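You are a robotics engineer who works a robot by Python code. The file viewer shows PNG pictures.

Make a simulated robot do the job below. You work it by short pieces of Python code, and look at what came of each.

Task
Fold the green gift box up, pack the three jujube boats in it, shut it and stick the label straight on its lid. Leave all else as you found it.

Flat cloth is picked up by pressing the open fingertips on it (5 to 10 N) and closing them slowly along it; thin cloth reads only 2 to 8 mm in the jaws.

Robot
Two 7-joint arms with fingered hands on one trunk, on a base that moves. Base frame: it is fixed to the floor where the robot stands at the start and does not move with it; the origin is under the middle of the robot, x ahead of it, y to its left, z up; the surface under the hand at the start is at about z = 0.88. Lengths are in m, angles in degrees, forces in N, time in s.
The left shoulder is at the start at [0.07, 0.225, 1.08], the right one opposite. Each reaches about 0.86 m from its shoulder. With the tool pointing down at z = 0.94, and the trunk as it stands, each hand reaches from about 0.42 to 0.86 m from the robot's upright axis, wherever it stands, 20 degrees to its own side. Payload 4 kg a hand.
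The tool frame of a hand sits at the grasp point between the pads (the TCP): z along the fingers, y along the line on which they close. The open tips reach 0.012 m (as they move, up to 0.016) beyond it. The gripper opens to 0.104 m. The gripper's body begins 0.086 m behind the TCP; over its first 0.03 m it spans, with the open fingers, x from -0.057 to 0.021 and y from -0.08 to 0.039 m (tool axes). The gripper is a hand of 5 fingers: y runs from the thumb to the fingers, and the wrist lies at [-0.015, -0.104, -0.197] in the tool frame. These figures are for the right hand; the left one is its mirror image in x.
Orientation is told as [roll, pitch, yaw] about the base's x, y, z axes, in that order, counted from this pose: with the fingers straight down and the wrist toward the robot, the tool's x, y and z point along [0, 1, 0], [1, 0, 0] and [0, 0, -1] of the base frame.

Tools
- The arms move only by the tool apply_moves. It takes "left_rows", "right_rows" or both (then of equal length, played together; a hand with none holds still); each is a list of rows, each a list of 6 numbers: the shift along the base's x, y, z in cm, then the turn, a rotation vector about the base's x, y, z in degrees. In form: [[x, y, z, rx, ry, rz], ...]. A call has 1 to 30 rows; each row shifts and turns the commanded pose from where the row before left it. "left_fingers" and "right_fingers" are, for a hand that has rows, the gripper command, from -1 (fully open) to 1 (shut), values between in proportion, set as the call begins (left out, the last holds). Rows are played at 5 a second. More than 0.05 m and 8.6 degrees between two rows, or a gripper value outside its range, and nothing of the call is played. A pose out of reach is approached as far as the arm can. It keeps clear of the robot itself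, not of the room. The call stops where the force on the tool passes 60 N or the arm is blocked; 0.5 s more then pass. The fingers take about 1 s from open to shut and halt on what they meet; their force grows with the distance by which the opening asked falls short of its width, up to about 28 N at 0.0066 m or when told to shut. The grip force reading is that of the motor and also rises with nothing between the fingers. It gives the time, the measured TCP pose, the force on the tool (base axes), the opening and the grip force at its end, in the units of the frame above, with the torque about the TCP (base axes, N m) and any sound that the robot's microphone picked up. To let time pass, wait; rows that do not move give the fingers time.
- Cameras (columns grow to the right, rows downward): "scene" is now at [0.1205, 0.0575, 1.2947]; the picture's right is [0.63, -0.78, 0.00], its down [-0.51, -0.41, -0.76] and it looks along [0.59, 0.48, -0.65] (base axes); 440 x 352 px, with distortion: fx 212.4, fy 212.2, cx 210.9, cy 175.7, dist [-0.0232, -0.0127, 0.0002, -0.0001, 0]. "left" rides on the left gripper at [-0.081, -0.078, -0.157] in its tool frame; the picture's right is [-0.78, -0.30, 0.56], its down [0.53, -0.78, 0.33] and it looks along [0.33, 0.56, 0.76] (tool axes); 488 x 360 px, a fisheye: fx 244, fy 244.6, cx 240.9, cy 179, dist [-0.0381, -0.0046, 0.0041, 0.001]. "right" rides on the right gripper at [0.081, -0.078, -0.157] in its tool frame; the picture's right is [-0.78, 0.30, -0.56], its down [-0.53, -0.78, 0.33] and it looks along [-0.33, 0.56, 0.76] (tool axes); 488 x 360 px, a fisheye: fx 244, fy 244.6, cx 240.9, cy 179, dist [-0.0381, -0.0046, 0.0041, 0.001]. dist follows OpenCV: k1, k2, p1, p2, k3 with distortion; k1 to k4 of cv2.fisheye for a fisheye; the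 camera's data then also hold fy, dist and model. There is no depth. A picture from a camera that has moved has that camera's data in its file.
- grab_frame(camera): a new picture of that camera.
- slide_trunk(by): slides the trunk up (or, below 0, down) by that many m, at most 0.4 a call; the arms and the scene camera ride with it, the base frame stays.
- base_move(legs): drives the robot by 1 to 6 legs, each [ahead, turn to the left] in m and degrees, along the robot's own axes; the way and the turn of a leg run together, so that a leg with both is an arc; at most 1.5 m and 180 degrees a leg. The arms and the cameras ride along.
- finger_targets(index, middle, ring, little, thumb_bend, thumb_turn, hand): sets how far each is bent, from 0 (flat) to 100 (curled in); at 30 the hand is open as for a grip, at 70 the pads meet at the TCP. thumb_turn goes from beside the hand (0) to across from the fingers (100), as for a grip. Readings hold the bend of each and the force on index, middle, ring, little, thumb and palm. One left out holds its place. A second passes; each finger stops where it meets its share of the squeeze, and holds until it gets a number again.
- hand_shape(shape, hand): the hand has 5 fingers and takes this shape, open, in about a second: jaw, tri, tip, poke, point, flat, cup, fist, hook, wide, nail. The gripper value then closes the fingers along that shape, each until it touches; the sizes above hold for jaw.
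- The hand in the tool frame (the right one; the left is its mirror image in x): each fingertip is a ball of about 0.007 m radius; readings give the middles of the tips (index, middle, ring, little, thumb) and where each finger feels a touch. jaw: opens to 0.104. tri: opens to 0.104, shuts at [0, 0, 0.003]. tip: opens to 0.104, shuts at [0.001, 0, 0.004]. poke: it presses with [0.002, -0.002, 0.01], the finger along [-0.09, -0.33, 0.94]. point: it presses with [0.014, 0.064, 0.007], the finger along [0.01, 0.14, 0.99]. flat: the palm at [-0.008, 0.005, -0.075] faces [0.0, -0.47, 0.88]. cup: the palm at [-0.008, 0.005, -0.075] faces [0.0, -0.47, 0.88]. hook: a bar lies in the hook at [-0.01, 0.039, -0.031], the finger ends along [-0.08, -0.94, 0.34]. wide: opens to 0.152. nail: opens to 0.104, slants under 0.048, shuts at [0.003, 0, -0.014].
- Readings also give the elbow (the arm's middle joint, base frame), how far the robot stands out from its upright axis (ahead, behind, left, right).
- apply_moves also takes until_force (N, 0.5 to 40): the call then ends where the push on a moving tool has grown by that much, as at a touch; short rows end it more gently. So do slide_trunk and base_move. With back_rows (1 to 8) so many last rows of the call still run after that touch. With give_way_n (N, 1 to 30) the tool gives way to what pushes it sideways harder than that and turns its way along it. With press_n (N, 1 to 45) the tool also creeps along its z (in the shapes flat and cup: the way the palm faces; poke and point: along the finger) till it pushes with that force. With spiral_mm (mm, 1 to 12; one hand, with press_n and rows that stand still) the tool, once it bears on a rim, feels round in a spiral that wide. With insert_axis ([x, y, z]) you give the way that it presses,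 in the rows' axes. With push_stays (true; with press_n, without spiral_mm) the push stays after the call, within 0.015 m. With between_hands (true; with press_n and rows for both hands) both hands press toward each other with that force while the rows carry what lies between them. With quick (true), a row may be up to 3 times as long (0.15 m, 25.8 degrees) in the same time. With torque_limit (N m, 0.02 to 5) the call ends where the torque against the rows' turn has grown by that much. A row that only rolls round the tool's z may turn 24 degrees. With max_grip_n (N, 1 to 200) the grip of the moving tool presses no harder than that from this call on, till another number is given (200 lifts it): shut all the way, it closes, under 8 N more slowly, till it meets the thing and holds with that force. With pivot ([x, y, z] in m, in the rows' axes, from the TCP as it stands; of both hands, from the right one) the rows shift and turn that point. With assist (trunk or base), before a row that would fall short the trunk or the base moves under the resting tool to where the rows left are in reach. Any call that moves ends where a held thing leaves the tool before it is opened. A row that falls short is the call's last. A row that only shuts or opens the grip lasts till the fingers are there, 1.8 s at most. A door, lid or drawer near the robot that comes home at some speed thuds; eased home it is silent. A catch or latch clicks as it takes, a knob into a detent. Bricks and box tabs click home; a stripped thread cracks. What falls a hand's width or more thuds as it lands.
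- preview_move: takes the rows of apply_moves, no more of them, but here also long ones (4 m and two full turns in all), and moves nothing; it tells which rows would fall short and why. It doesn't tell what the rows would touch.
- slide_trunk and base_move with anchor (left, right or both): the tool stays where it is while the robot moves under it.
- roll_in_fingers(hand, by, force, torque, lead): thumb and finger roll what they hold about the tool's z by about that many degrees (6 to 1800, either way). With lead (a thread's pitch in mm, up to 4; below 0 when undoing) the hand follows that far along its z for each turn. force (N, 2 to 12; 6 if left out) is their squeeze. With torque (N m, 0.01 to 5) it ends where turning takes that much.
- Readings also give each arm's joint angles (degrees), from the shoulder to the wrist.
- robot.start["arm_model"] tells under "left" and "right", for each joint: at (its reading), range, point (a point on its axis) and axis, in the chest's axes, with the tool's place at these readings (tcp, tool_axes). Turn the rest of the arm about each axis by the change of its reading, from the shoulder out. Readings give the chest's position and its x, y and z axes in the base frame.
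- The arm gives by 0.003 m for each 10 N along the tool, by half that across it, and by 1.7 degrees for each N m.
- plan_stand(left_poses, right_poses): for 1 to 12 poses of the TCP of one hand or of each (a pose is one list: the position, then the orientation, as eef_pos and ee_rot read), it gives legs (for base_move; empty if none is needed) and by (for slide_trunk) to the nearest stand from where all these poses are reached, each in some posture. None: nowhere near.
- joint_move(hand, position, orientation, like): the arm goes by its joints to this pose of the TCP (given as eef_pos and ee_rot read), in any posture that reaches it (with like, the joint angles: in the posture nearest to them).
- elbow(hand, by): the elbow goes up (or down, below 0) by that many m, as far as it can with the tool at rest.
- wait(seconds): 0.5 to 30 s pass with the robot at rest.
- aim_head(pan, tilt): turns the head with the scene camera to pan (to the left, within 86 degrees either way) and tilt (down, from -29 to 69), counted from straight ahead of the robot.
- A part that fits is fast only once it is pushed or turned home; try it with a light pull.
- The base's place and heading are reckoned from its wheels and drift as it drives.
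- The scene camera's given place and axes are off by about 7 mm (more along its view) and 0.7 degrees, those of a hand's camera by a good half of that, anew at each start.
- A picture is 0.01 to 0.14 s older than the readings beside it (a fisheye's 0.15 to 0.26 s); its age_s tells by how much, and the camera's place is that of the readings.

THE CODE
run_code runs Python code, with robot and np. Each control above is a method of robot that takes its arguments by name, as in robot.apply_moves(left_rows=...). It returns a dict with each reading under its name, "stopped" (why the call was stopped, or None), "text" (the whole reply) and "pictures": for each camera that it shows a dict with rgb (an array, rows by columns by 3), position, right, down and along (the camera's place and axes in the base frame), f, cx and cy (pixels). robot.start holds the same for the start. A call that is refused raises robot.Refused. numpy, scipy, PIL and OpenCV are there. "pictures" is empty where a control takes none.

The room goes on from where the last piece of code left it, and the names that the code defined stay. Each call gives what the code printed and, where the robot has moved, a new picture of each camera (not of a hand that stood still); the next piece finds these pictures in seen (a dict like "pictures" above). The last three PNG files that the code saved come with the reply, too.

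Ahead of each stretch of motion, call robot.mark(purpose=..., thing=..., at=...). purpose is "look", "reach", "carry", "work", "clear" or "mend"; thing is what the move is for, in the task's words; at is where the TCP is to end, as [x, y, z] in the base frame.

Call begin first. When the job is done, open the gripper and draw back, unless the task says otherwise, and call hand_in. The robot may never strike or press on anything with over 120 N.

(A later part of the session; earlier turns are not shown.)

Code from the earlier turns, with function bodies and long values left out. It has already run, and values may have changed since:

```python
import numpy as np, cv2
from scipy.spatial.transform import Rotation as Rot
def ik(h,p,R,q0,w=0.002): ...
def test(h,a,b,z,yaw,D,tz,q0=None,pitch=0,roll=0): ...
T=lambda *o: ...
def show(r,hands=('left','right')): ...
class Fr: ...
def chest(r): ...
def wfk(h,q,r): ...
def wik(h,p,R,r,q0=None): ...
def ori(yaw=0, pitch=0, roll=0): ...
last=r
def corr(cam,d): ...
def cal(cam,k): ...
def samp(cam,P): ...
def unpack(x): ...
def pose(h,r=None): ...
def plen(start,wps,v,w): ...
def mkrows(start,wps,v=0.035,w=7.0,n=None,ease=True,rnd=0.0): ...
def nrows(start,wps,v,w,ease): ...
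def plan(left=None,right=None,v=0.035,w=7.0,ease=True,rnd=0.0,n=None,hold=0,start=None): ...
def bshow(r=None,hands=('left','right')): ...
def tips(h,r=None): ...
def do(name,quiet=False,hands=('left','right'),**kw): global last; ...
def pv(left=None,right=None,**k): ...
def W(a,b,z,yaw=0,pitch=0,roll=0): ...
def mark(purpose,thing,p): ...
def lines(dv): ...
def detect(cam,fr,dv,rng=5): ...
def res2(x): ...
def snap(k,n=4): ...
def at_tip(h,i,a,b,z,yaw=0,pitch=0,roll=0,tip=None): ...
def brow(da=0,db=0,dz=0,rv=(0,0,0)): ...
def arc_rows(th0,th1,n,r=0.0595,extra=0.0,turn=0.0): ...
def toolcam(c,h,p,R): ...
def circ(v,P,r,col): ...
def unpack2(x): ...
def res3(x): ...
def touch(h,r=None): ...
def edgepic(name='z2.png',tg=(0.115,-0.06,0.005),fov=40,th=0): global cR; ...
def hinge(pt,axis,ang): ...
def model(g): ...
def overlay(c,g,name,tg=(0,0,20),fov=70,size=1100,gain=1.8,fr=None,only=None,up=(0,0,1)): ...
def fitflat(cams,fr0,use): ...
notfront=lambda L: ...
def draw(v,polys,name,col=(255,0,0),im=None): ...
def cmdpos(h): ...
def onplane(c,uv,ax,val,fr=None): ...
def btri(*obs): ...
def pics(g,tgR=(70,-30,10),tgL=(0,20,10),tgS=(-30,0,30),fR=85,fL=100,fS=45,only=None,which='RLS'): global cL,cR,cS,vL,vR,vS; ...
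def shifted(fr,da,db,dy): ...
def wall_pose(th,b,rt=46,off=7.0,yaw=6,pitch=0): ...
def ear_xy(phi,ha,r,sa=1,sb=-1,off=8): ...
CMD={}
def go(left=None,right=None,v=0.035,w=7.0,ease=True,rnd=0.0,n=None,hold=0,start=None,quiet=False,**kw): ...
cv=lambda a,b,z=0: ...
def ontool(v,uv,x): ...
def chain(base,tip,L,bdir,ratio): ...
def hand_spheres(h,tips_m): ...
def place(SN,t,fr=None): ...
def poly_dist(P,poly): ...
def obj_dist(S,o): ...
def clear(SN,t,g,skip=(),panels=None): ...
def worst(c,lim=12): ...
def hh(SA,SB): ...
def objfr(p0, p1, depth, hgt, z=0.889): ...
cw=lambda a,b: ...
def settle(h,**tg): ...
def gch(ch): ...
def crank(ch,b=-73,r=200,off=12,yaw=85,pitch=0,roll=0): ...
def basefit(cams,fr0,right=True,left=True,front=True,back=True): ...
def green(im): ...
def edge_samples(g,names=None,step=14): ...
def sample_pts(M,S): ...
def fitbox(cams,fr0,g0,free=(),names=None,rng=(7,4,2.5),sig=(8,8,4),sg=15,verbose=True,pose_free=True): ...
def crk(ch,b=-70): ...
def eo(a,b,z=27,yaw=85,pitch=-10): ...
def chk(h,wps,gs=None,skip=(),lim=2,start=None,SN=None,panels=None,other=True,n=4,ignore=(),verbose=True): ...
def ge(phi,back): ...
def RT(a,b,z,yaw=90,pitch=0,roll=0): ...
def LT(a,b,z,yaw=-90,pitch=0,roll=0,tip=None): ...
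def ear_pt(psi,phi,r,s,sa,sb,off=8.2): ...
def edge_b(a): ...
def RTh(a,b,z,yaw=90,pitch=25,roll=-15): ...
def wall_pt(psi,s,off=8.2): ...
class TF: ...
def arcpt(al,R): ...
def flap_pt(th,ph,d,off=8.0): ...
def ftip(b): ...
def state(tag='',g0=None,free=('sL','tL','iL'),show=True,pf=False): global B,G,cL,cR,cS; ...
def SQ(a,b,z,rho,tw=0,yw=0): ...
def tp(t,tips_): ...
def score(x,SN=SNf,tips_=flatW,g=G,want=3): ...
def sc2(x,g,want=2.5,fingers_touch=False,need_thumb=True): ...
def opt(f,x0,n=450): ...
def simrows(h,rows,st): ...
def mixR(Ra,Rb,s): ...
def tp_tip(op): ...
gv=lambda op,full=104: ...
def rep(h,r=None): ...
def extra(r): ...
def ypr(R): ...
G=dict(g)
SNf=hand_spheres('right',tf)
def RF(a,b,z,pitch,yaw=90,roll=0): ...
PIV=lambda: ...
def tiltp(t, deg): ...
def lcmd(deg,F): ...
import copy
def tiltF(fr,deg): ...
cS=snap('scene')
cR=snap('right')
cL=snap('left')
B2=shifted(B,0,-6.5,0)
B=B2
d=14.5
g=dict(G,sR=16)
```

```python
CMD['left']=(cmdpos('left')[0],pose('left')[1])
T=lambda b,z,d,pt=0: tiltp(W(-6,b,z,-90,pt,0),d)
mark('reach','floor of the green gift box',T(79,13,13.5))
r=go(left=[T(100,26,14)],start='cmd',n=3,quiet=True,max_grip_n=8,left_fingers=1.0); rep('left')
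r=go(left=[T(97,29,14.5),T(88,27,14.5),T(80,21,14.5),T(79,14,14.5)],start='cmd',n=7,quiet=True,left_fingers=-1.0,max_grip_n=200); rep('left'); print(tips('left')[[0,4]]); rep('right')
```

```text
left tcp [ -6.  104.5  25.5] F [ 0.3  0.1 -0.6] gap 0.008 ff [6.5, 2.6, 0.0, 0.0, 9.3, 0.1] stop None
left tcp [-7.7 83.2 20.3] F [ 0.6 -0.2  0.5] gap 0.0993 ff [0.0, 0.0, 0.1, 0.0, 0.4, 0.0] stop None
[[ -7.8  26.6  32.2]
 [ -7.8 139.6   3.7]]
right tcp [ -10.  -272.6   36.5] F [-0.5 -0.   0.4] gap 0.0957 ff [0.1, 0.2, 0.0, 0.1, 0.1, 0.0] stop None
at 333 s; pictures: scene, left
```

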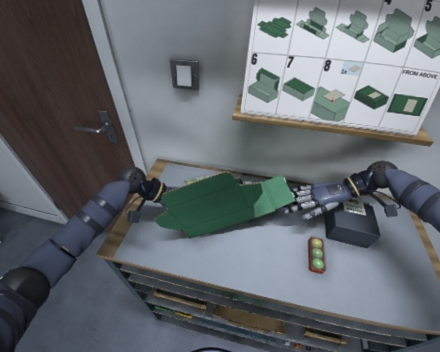

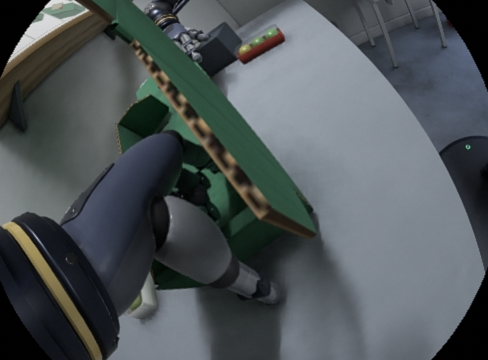

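```python
cS=snap('scene'); cR=snap('right'); cL=snap('left')
d=18; g=dict(G,sR=3)
overlay(cS,g,'zS.png',tg=(0,-50,60),fov=55,gain=1.4,size=1000,fr=tiltF(B,d)); overlay(cL,g,'zL.png',tg=(-20,80,50),fov=100,fr=tiltF(B,d)); overlay(cR,g,'zR.png',tg=(0,-110,40),fov=70,fr=tiltF(B,d))
```

```text
at 333 s; pictures: zS.png, zL.png, zR.png
```

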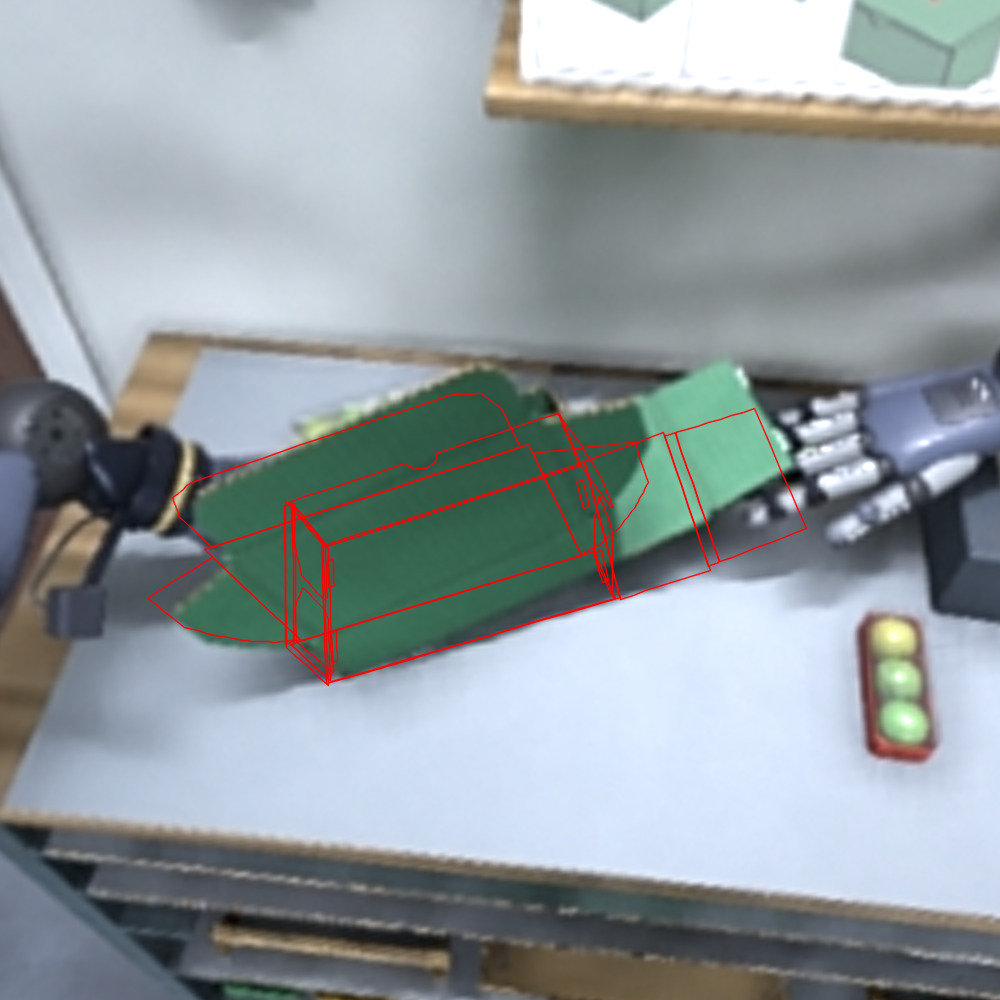

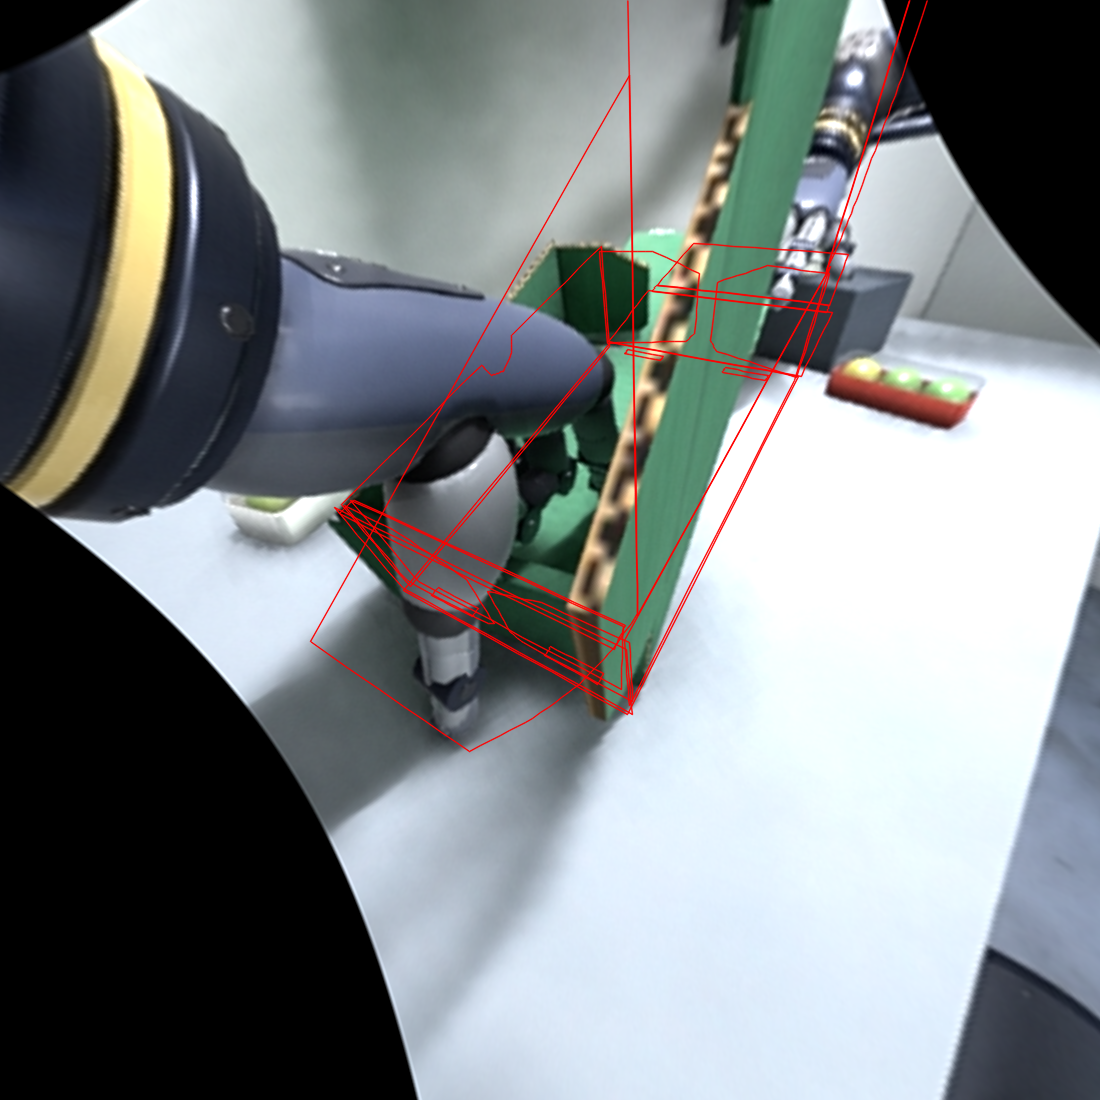

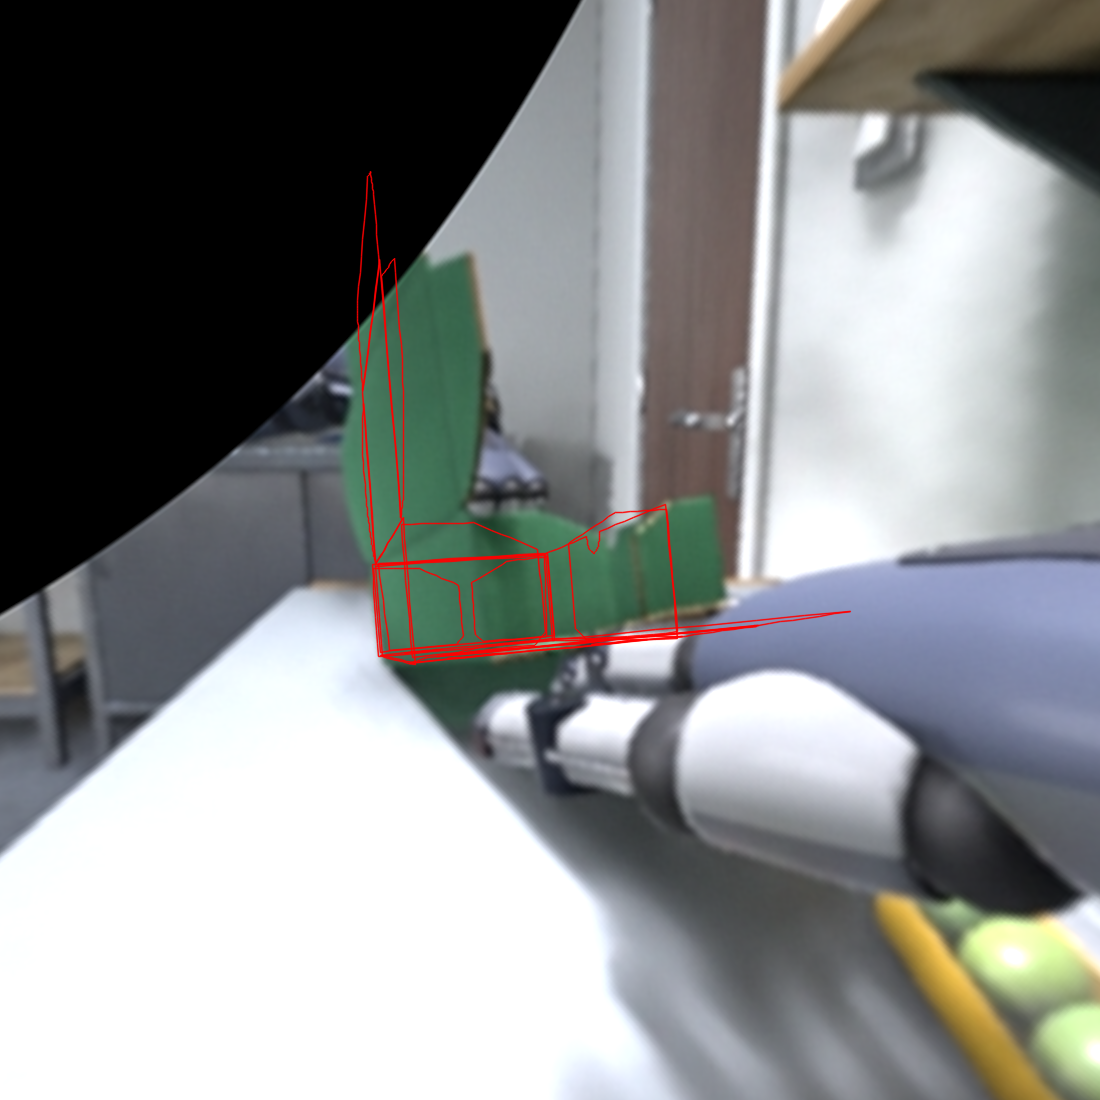

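```python
def camT(c,fr,deg):
    piv=fr.w(np.array([0,104.8,-2.7])/1000); Rr=Rot.from_rotvec(fr.R[:,0]*np.radians(deg)).as_matrix()
    c2=dict(c); c2['position']=piv+Rr@(np.array(c['position'])-piv)
    for k in ('right','down','along'): c2[k]=Rr@np.array(c[k])
    return c2
def tiltFF(fr,deg):
    piv=fr.w(np.array([0,104.8,-2.7])/1000); Rr=Rot.from_rotvec(-fr.R[:,0]*np.radians(deg)).as_matrix()
    f=copy.copy(fr); f.o=piv+Rr@(fr.o-piv); f.R=Rr@fr.R; return f
F0=shifted(B,14,-1,7.5)
for it,d in enumerate((17,17,18,19,16)):
    F1,g1=fitbox([camT(c,F0,d) for c in (cR,cS,cL)],F0,dict(G,sR=3),free=('sR',),rng=(12,7,4,2.5) if it==0 else (7,4,2.5),pose_free=True)
    if it<2: F0=F1
print((B.l(F0.o)*1000).round(1),F0.yaw-B.yaw)
d=17; g=dict(G,sR=3)
overlay(cS,g,'zS.png',tg=(0,-50,60),fov=55,gain=1.4,size=1000,fr=tiltFF(F0,d)); overlay(cL,g,'zL.png',tg=(-20,80,50),fov=100,fr=tiltFF(F0,d)); overlay(cR,g,'zR.png',tg=(0,-110,40),fov=70,fr=tiltFF(F0,d))
```

```text
edges 188 med 0.81 shift [ 0.2 -1.6  0.7] sd [0.1 0.3 0.1 0.4] {'sR': 8.2}
edges 188 med 0.81 shift [ 0.4 -0.1 -0.1] sd [0.1 0.3 0.1 0.4] {'sR': 8.2}
edges 195 med 0.56 shift [-0.3  0.3 -0. ] sd [0.1 0.3 0.1 0.4] {'sR': 7.9}
edges 210 med 0.92 shift [-0.6 -0.1 -0. ] sd [0.1 0.3 0.1 0.4] {'sR': 3.6}
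edges 161 med 0.83 shift [ 0.2  0.1 -0. ] sd [0.1 0.3 0.1 1.1] {'sR': 8.7}
[14.8 -2.7  0. ] 8.093006086103955
at 333 s; pictures: zS.png, zL.png, zR.png
```

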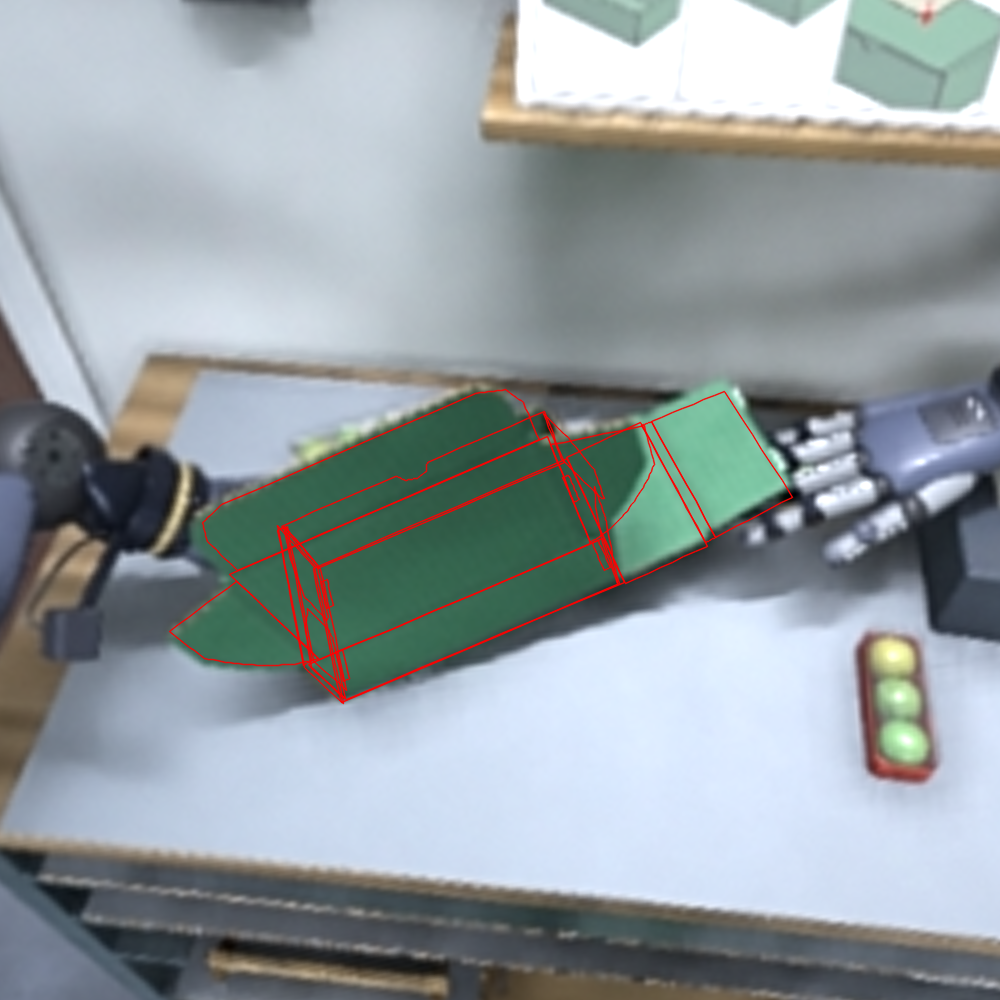

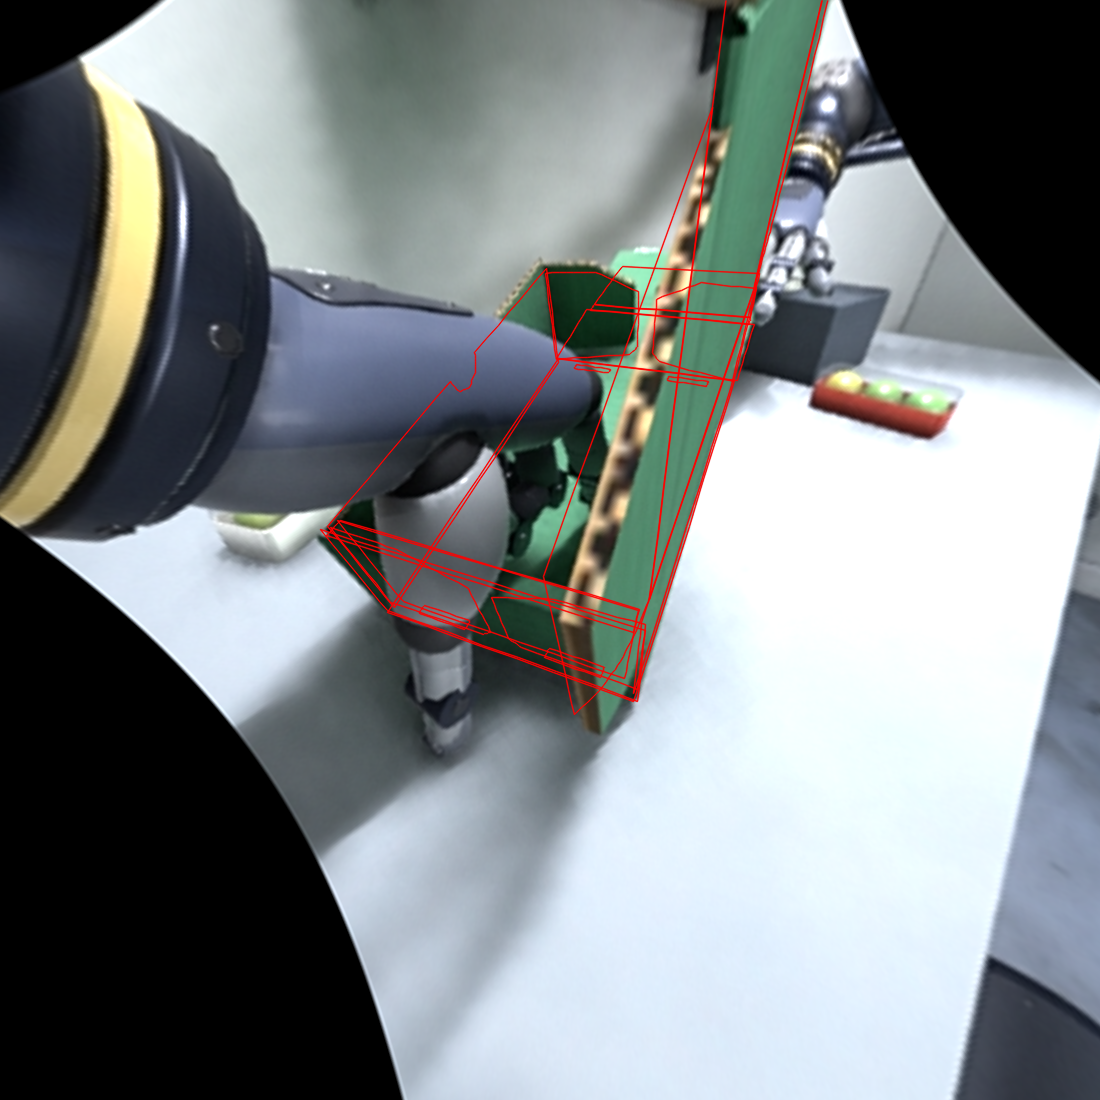

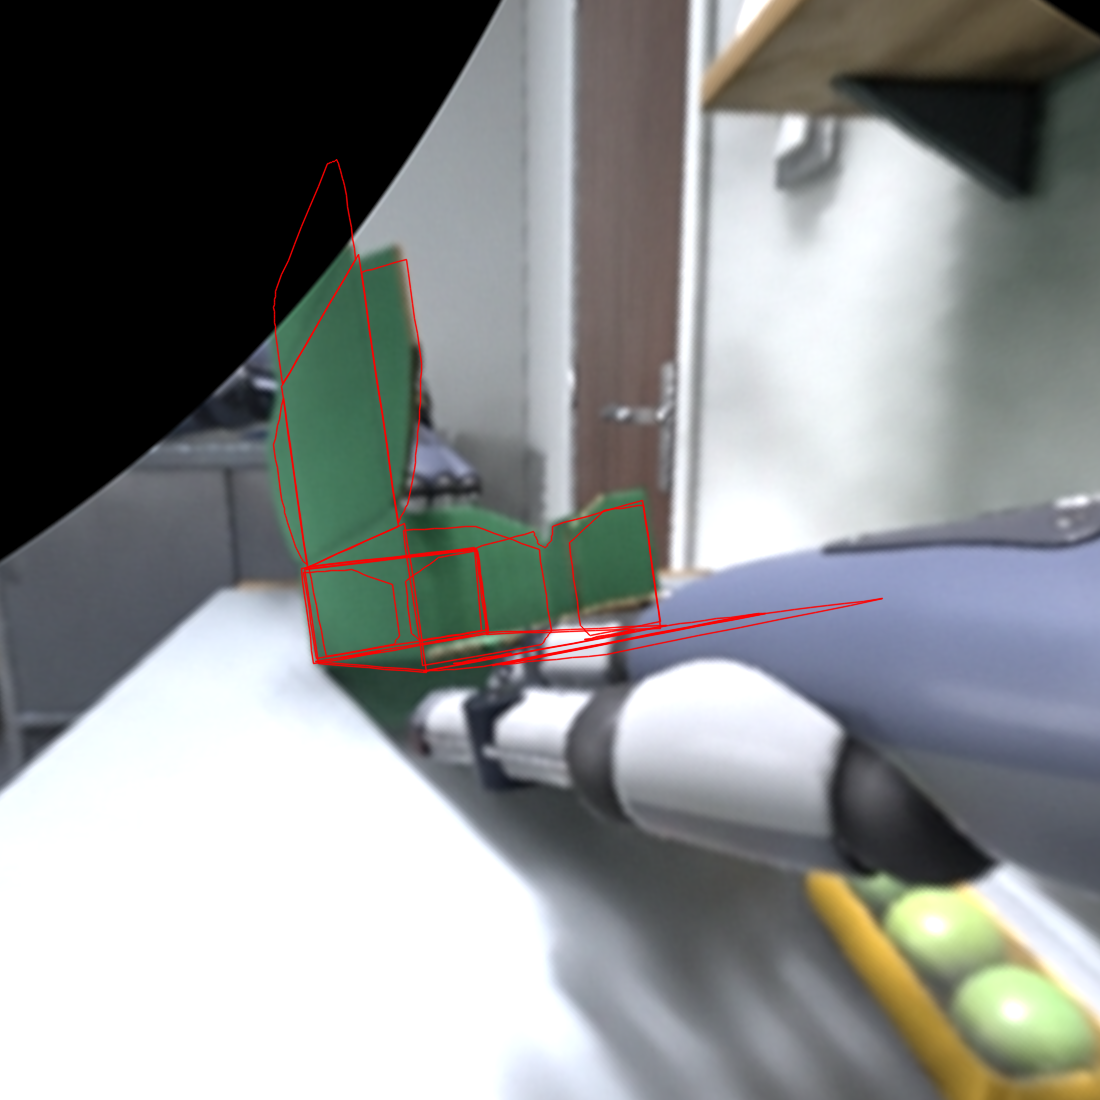

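```python
Bh=B   # frame in which the hands stand
pt_=[W(-8,82.5,17.5,-90,-10,0),W(-8,81.5,13.5,-90,-4.5,0),W(-8,81,9.5,-90,1.5,0)]
B=F0
SNo=hand_spheres('left',last['left_fingertips'])
for p,d in zip([pose('left')]+pt_,(18,13,6,0)): print(d,worst(clear(SNo,tiltp(p,-d),G,(),None),10))
mark('work','floor of the green gift box',pt_[-1])
r=go(left=pt_,n=8,quiet=True); rep('left'); print(tips('left')[[0,4]]); rep('right'); print(tips('right')[:3],touch('right'))
```

```text
18 {'base': (0.6, 'index3'), 'table': (3.8, 'index3'), 'tL': (8.2, 'middle3'), 'iL': (9.0, 'middle3'), 'sL': (9.6, 'thumb1')}
13 {'base': (0.5, 'index3'), 'table': (3.7, 'index3'), 'tL': (5.7, 'middle3'), 'iL': (6.5, 'middle3')}
6 {'base': (0.3, 'index3'), 'tL': (2.7, 'middle3'), 'table': (3.5, 'index3'), 'iL': (3.7, 'middle3'), 'efL': (9.1, 'ring2'), 'sL': (9.1, 'middle3')}
0 {'base': (-1.7, 'index3'), 'table': (1.5, 'index3'), 'tL': (1.6, 'middle3'), 'iL': (2.5, 'middle3'), 'efL': (7.7, 'ring2'), 'sL': (7.9, 'middle3')}
left tcp [-9.4 84.4 12.3] F [ 0.3 -1.4  3.3] gap 0.0993 ff [3.5, 0.0, 0.1, 0.0, 0.1, 0.0] stop None
[[-17.8  27.5   8. ]
 [ -1.  142.6  13.1]]
right tcp [ -62.7 -265.    36.8] F [ 0.4 -0.8 -0.7] gap 0.0957 ff [0.0, 1.3, 0.0, 0.0, 0.0, 0.0] stop None
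[[ -62.4 -176.8   84.3]
 [ -38.  -168.9   80.2]
 [ -18.4 -181.6   83.5]] [(1, 'box', [-40.4, -161.0, 81.2], 'rel', [-2.4, 7.9, 1.0])]
at 335 s; pictures: scene, left
```

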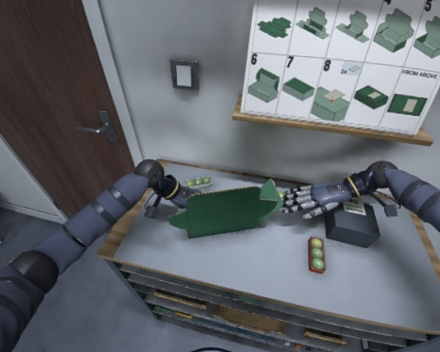

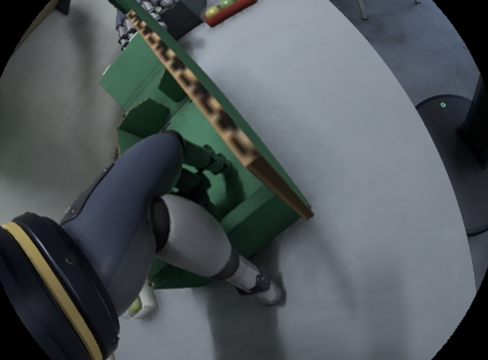

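```python
r=do('apply_moves',quiet=True,left_rows=[brow(dz=-2)]*2+[[0]*6]*3,press_n=13,push_stays=True,insert_axis=[0,0,-1]); rep('left'); print(tips('left')[[0,4]])
cS=snap('scene'); cR=snap('right'); cL=snap('left')
fr,g=fitbox([cR,cS,cL],B,dict(G,sR=52),free=('sR','tR'),rng=(12,7,4,2.5),pose_free=True)
overlay(cS,g,'zS.png',tg=(0,-50,60),fov=55,gain=1.4,size=1000,fr=fr); overlay(cL,g,'zL.png',tg=(0,0,30),fov=80,fr=fr); overlay(cR,g,'zR.png',tg=(0,-110,60),fov=70,fr=fr)
```

```text
left tcp [-9.9 84.4  7.8] F [-1.1  2.3 11.3] gap 0.0982 ff [12.6, 0.0, 0.0, 0.0, 0.1, 0.1] stop None
[[-17.3  27.7   4.9]
 [ -1.5 142.6   7.7]]
edges 186 med 0.81 shift [-0.1  4.  -0.4] sd [0.1 0.2 0.1 1.7 3.5] {'sR': 53.1, 'tR': 7.4}
at 337 s; pictures: scene, left, zS.png, zL.png, zR.png
```

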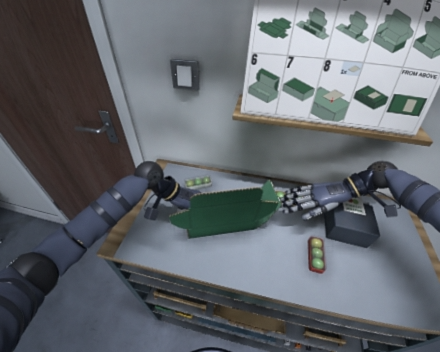

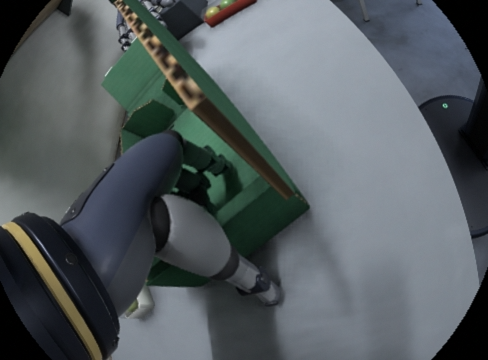

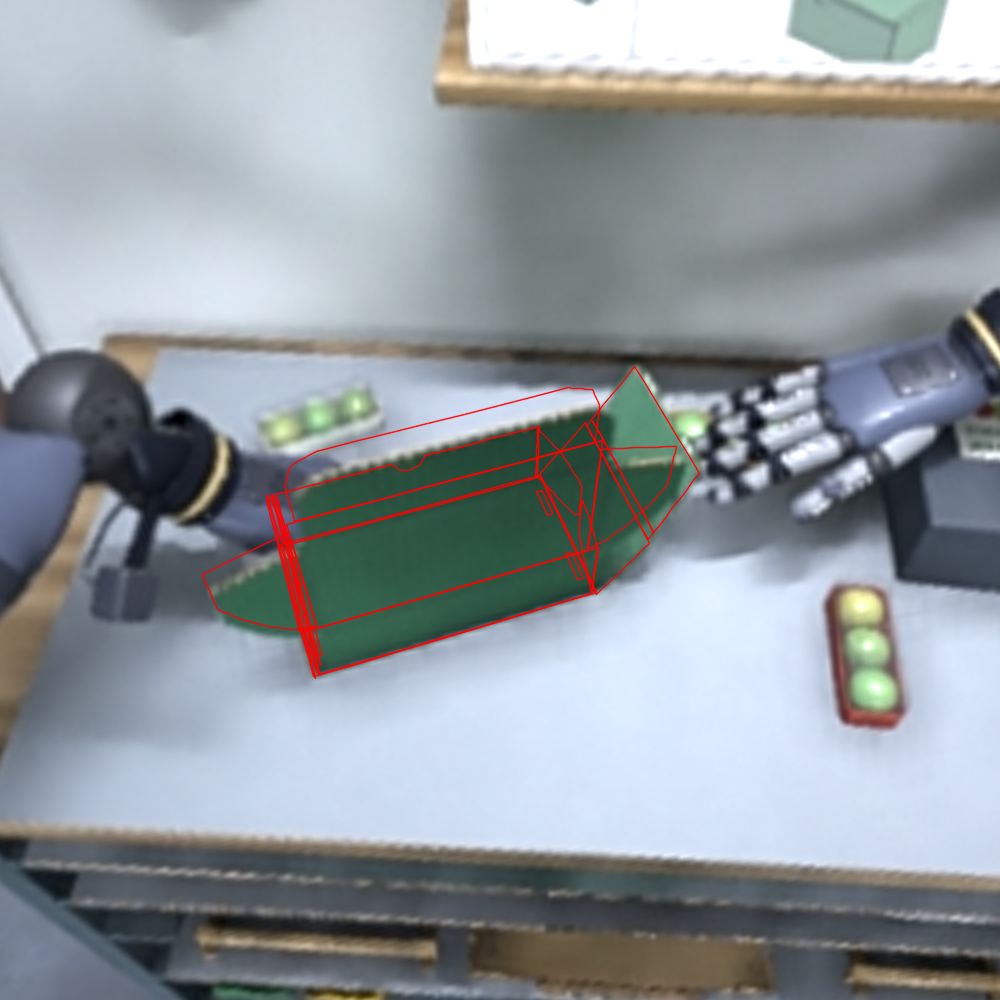

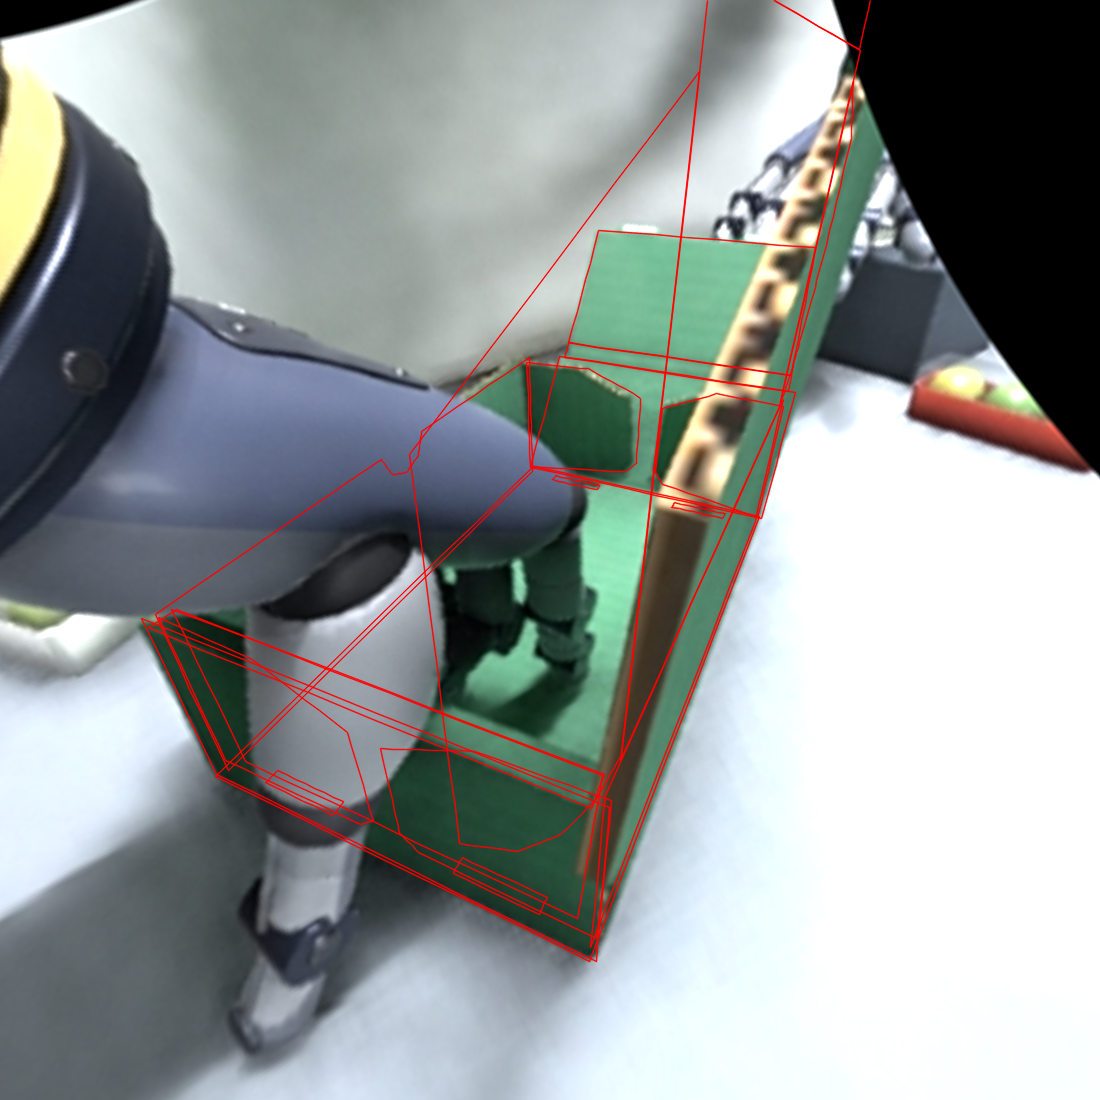

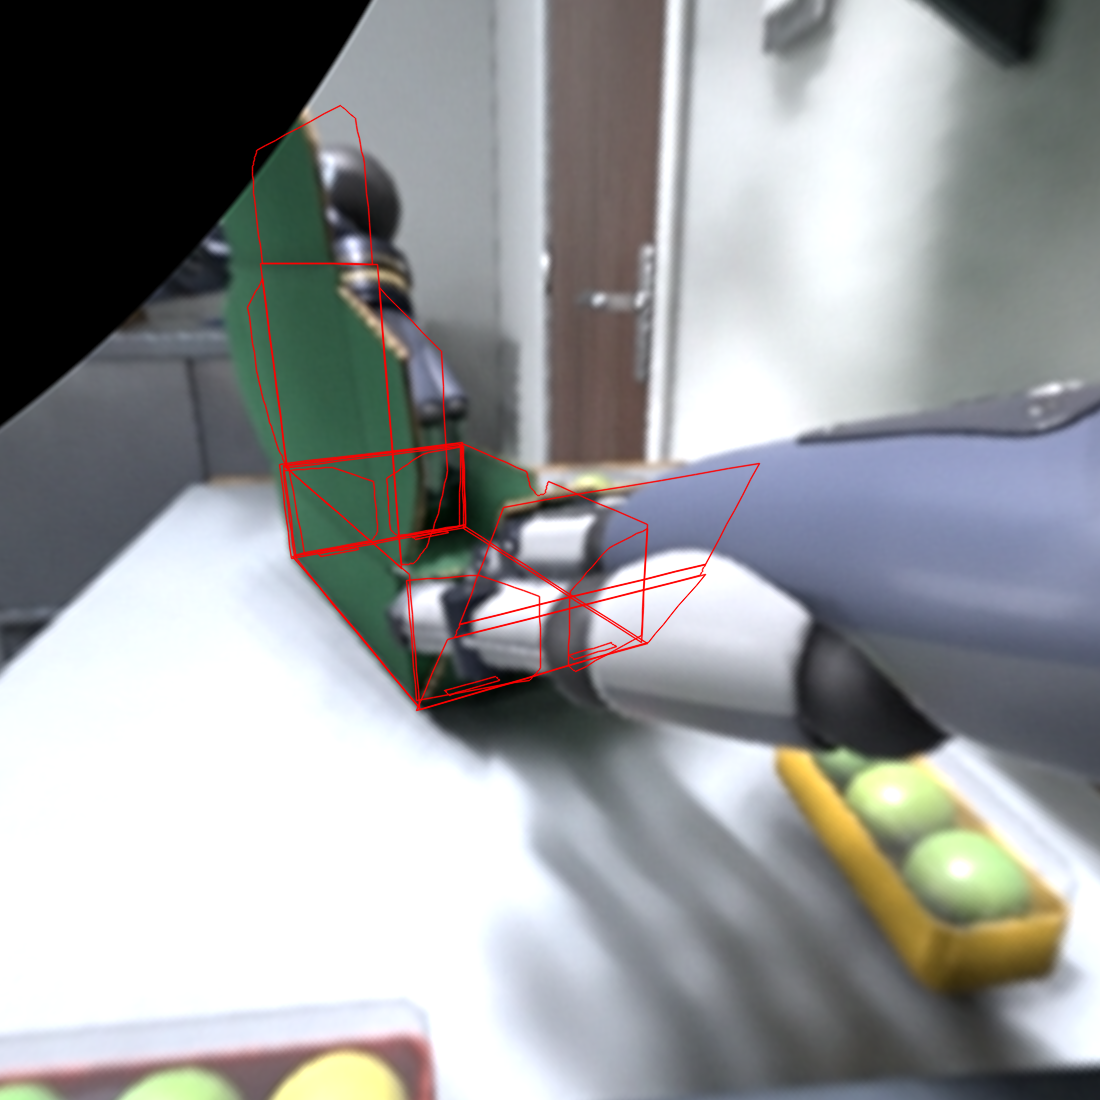

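```python
B=fr
fr,g=fitbox([cR,cS,cL],B,dict(G,sR=53,tR=7,lid=-7),free=('lid','back','front','efR','wL'),rng=(12,7,4,2.5),pose_free=True); B=fr; G=dict(g)
print(tips('right')[1],ypr(pose('right')[1]))
def arcR(al,R=106): 
    b,z=arcpt(al,R); return -(b+8.5*np.sin(np.radians(al))), z-8.5*np.cos(np.radians(al))
wp=[]; gs=[]
for al,a,pt,yw in [(62,-31,-15,83),(72,-20,-17,84),(82,-10,-19,85),(91,-4,-20,86)]:
    b,z=arcR(al); wp.append(RF(a,b,z,pt,yw)); gs.append(dict(G,sR=min(al,89),tR=0,efR=max(73,al-2),ebR=max(78,al-2)))
ok=chk('right',wp,gs,SN=SNf,ignore=('iR',),lim=3)
if ok:
    mark('work','right side flap of the green gift box',wp[-1])
    r=go(right=wp,v=0.012,quiet=True); rep('right'); print(tips('right')[1],touch('right')); rep('left')
```

```text
edges 266 med 0.69 shift [ 0.3 -0.1  0.5] sd [0.2 0.2 0.1 0.3 0.2 0.9 2.3 0.3] {'lid': 3.2, 'back': 81.9, 'front': 89.4, 'efR': 84.3, 'wL': -0.4}
[ -38.8 -171.3   80.7] [ 82. -14.  -0.]
clear {}
right tcp [ -22.4 -201.6   55.5] F [-0.2  0.  -0.1] gap 0.0957 ff [0.0, 0.7, 0.0, 0.1, 0.0, 0.0] stop None
[  -5.7 -110.2  108.1] [(1, 'box', [-7.7, -101.6, 109.9], 'rel', [-2.0, 8.6, 1.8])]
left tcp [-9.7 82.8  6.8] F [-1.   7.  12.7] gap 0.0999 ff [12.4, 0.0, 0.0, 0.0, 0.2, 0.1] stop None
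at 340 s; pictures: scene, right
```

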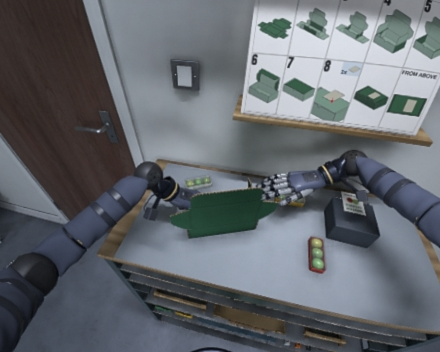

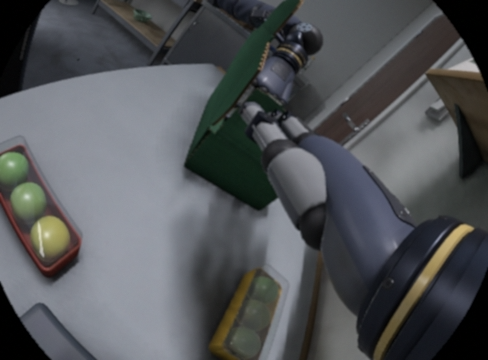

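```python
cS=snap('scene'); cR=snap('right'); cL=snap('left')
fr,g=fitbox([cR,cS,cL],B,dict(G,sR=87,tR=5,efR=88,ebR=88),free=('lid','back','front','wL','sR','tR'),rng=(12,7,4,2.5),pose_free=True)
overlay(cS,g,'zS.png',tg=(-30,110,120),fov=32,gain=1.6,size=1000,fr=fr); overlay(cL,g,'zL.png',tg=(-20,40,50),fov=100,fr=fr); overlay(cR,g,'zR.png',tg=(-20,-60,90),fov=70,fr=fr)
print(touch('left'),last['left_torque'])
print((B.l(cL['position'])*1000).round(1)); print(np.round(np.array(model(g)['wL'])*(1000 if np.abs(model(g)['wL']).max()<1 else 1),0))
```

```text
edges 270 med 0.78 shift [ 0.2 -0.1  0.1] sd [0.2 0.2 0.1 0.2 0.2 0.7 0.3 1.6 4.1] {'lid': 3.4, 'back': 81.7, 'front': 89.5, 'wL': -0.4, 'sR': 85.9, 'tR': 7.2}
[(0, 'box', [-18.2, 23.8, 1.1], 'rel', [0.3, 0.1, -3.6])] [-0.65, -0.22, -0.11]
[-77.  170.9 161.1]
[[-65.  92.  59.]
 [-66. 106.  64.]
 [-67. 120.  75.]
 [-68. 133.  91.]
 [-70. 143. 108.]
 [-73. 143. 144.]
 [-74.  92. 161.]]
at 340 s; pictures: zS.png, zL.png, zR.png
```

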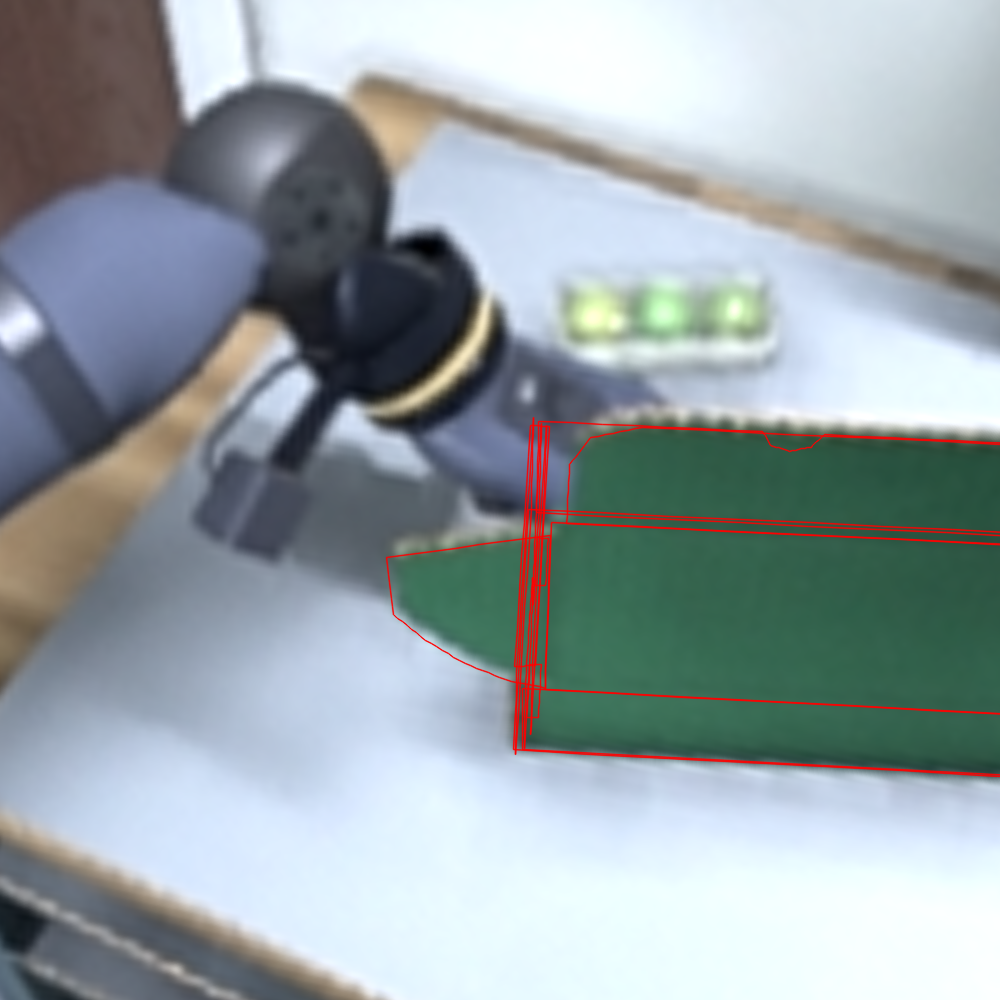

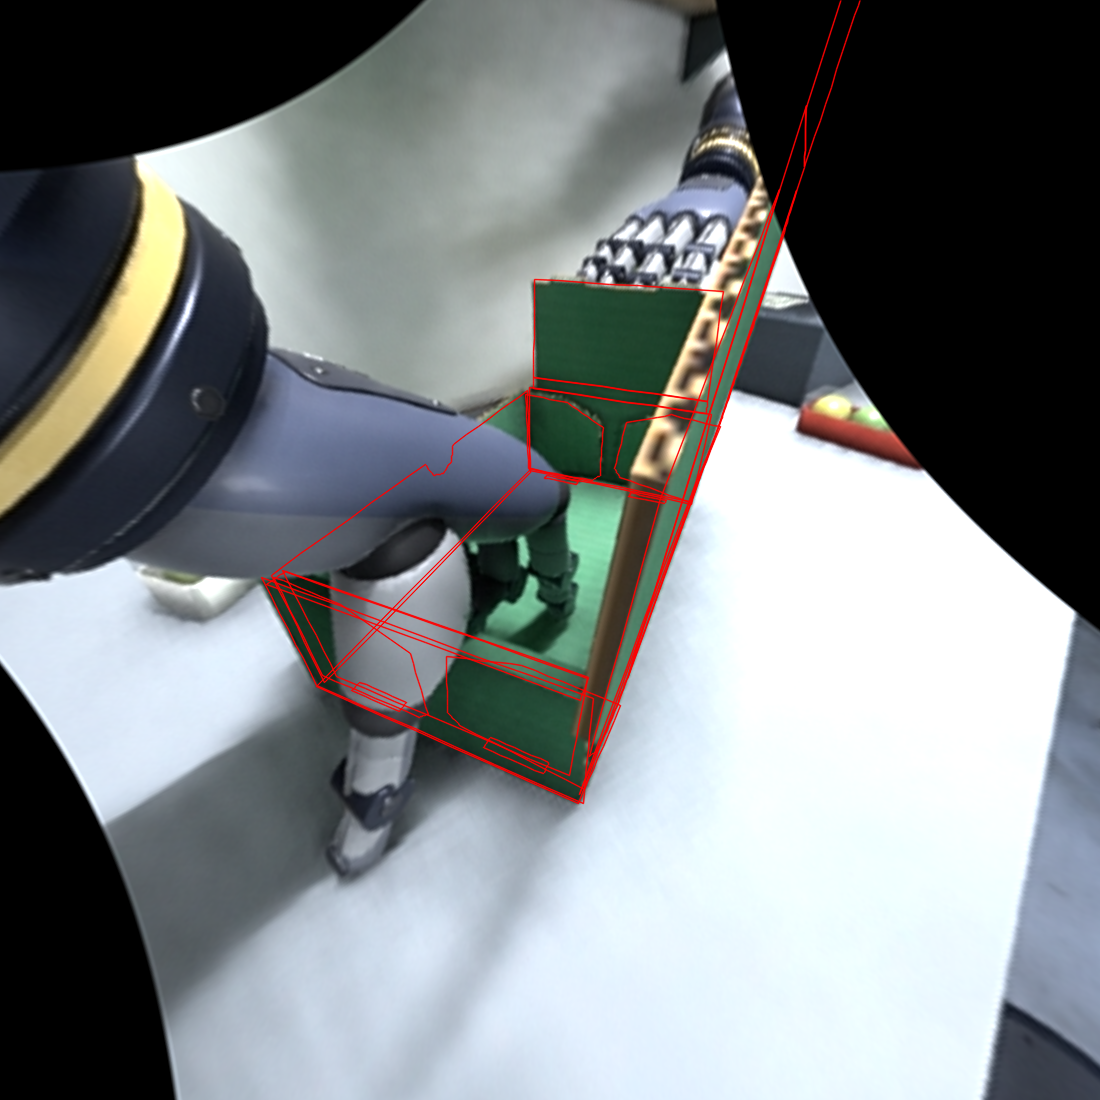

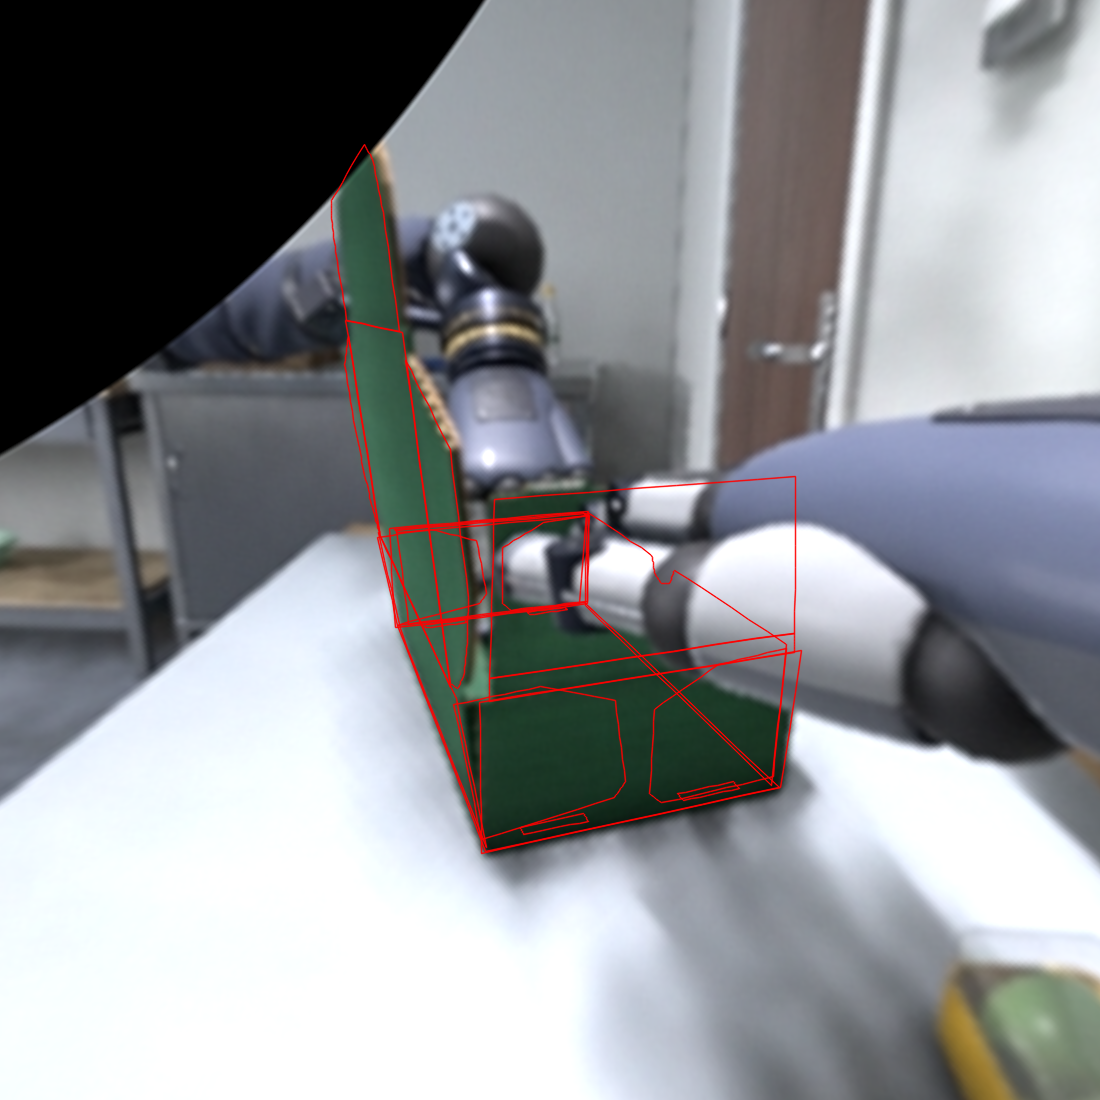

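```python
B=fr; G=dict(g)
cL=snap('left',8)
overlay(cL,G,'zL.png',tg=(-25,90,40),fov=42,gain=2.5,only=['sL','tL','iL','ebL','base']); overlay(cL,G,'zL2.png',tg=(-25,90,40),fov=42,gain=2.5,only=[])
overlay(cL,G,'zL3.png',tg=(0,-100,50),fov=32,gain=3,only=['sR','tR','iR','ebR','efR'])
```

```text
at 340 s; pictures: zL.png, zL2.png, zL3.png
```

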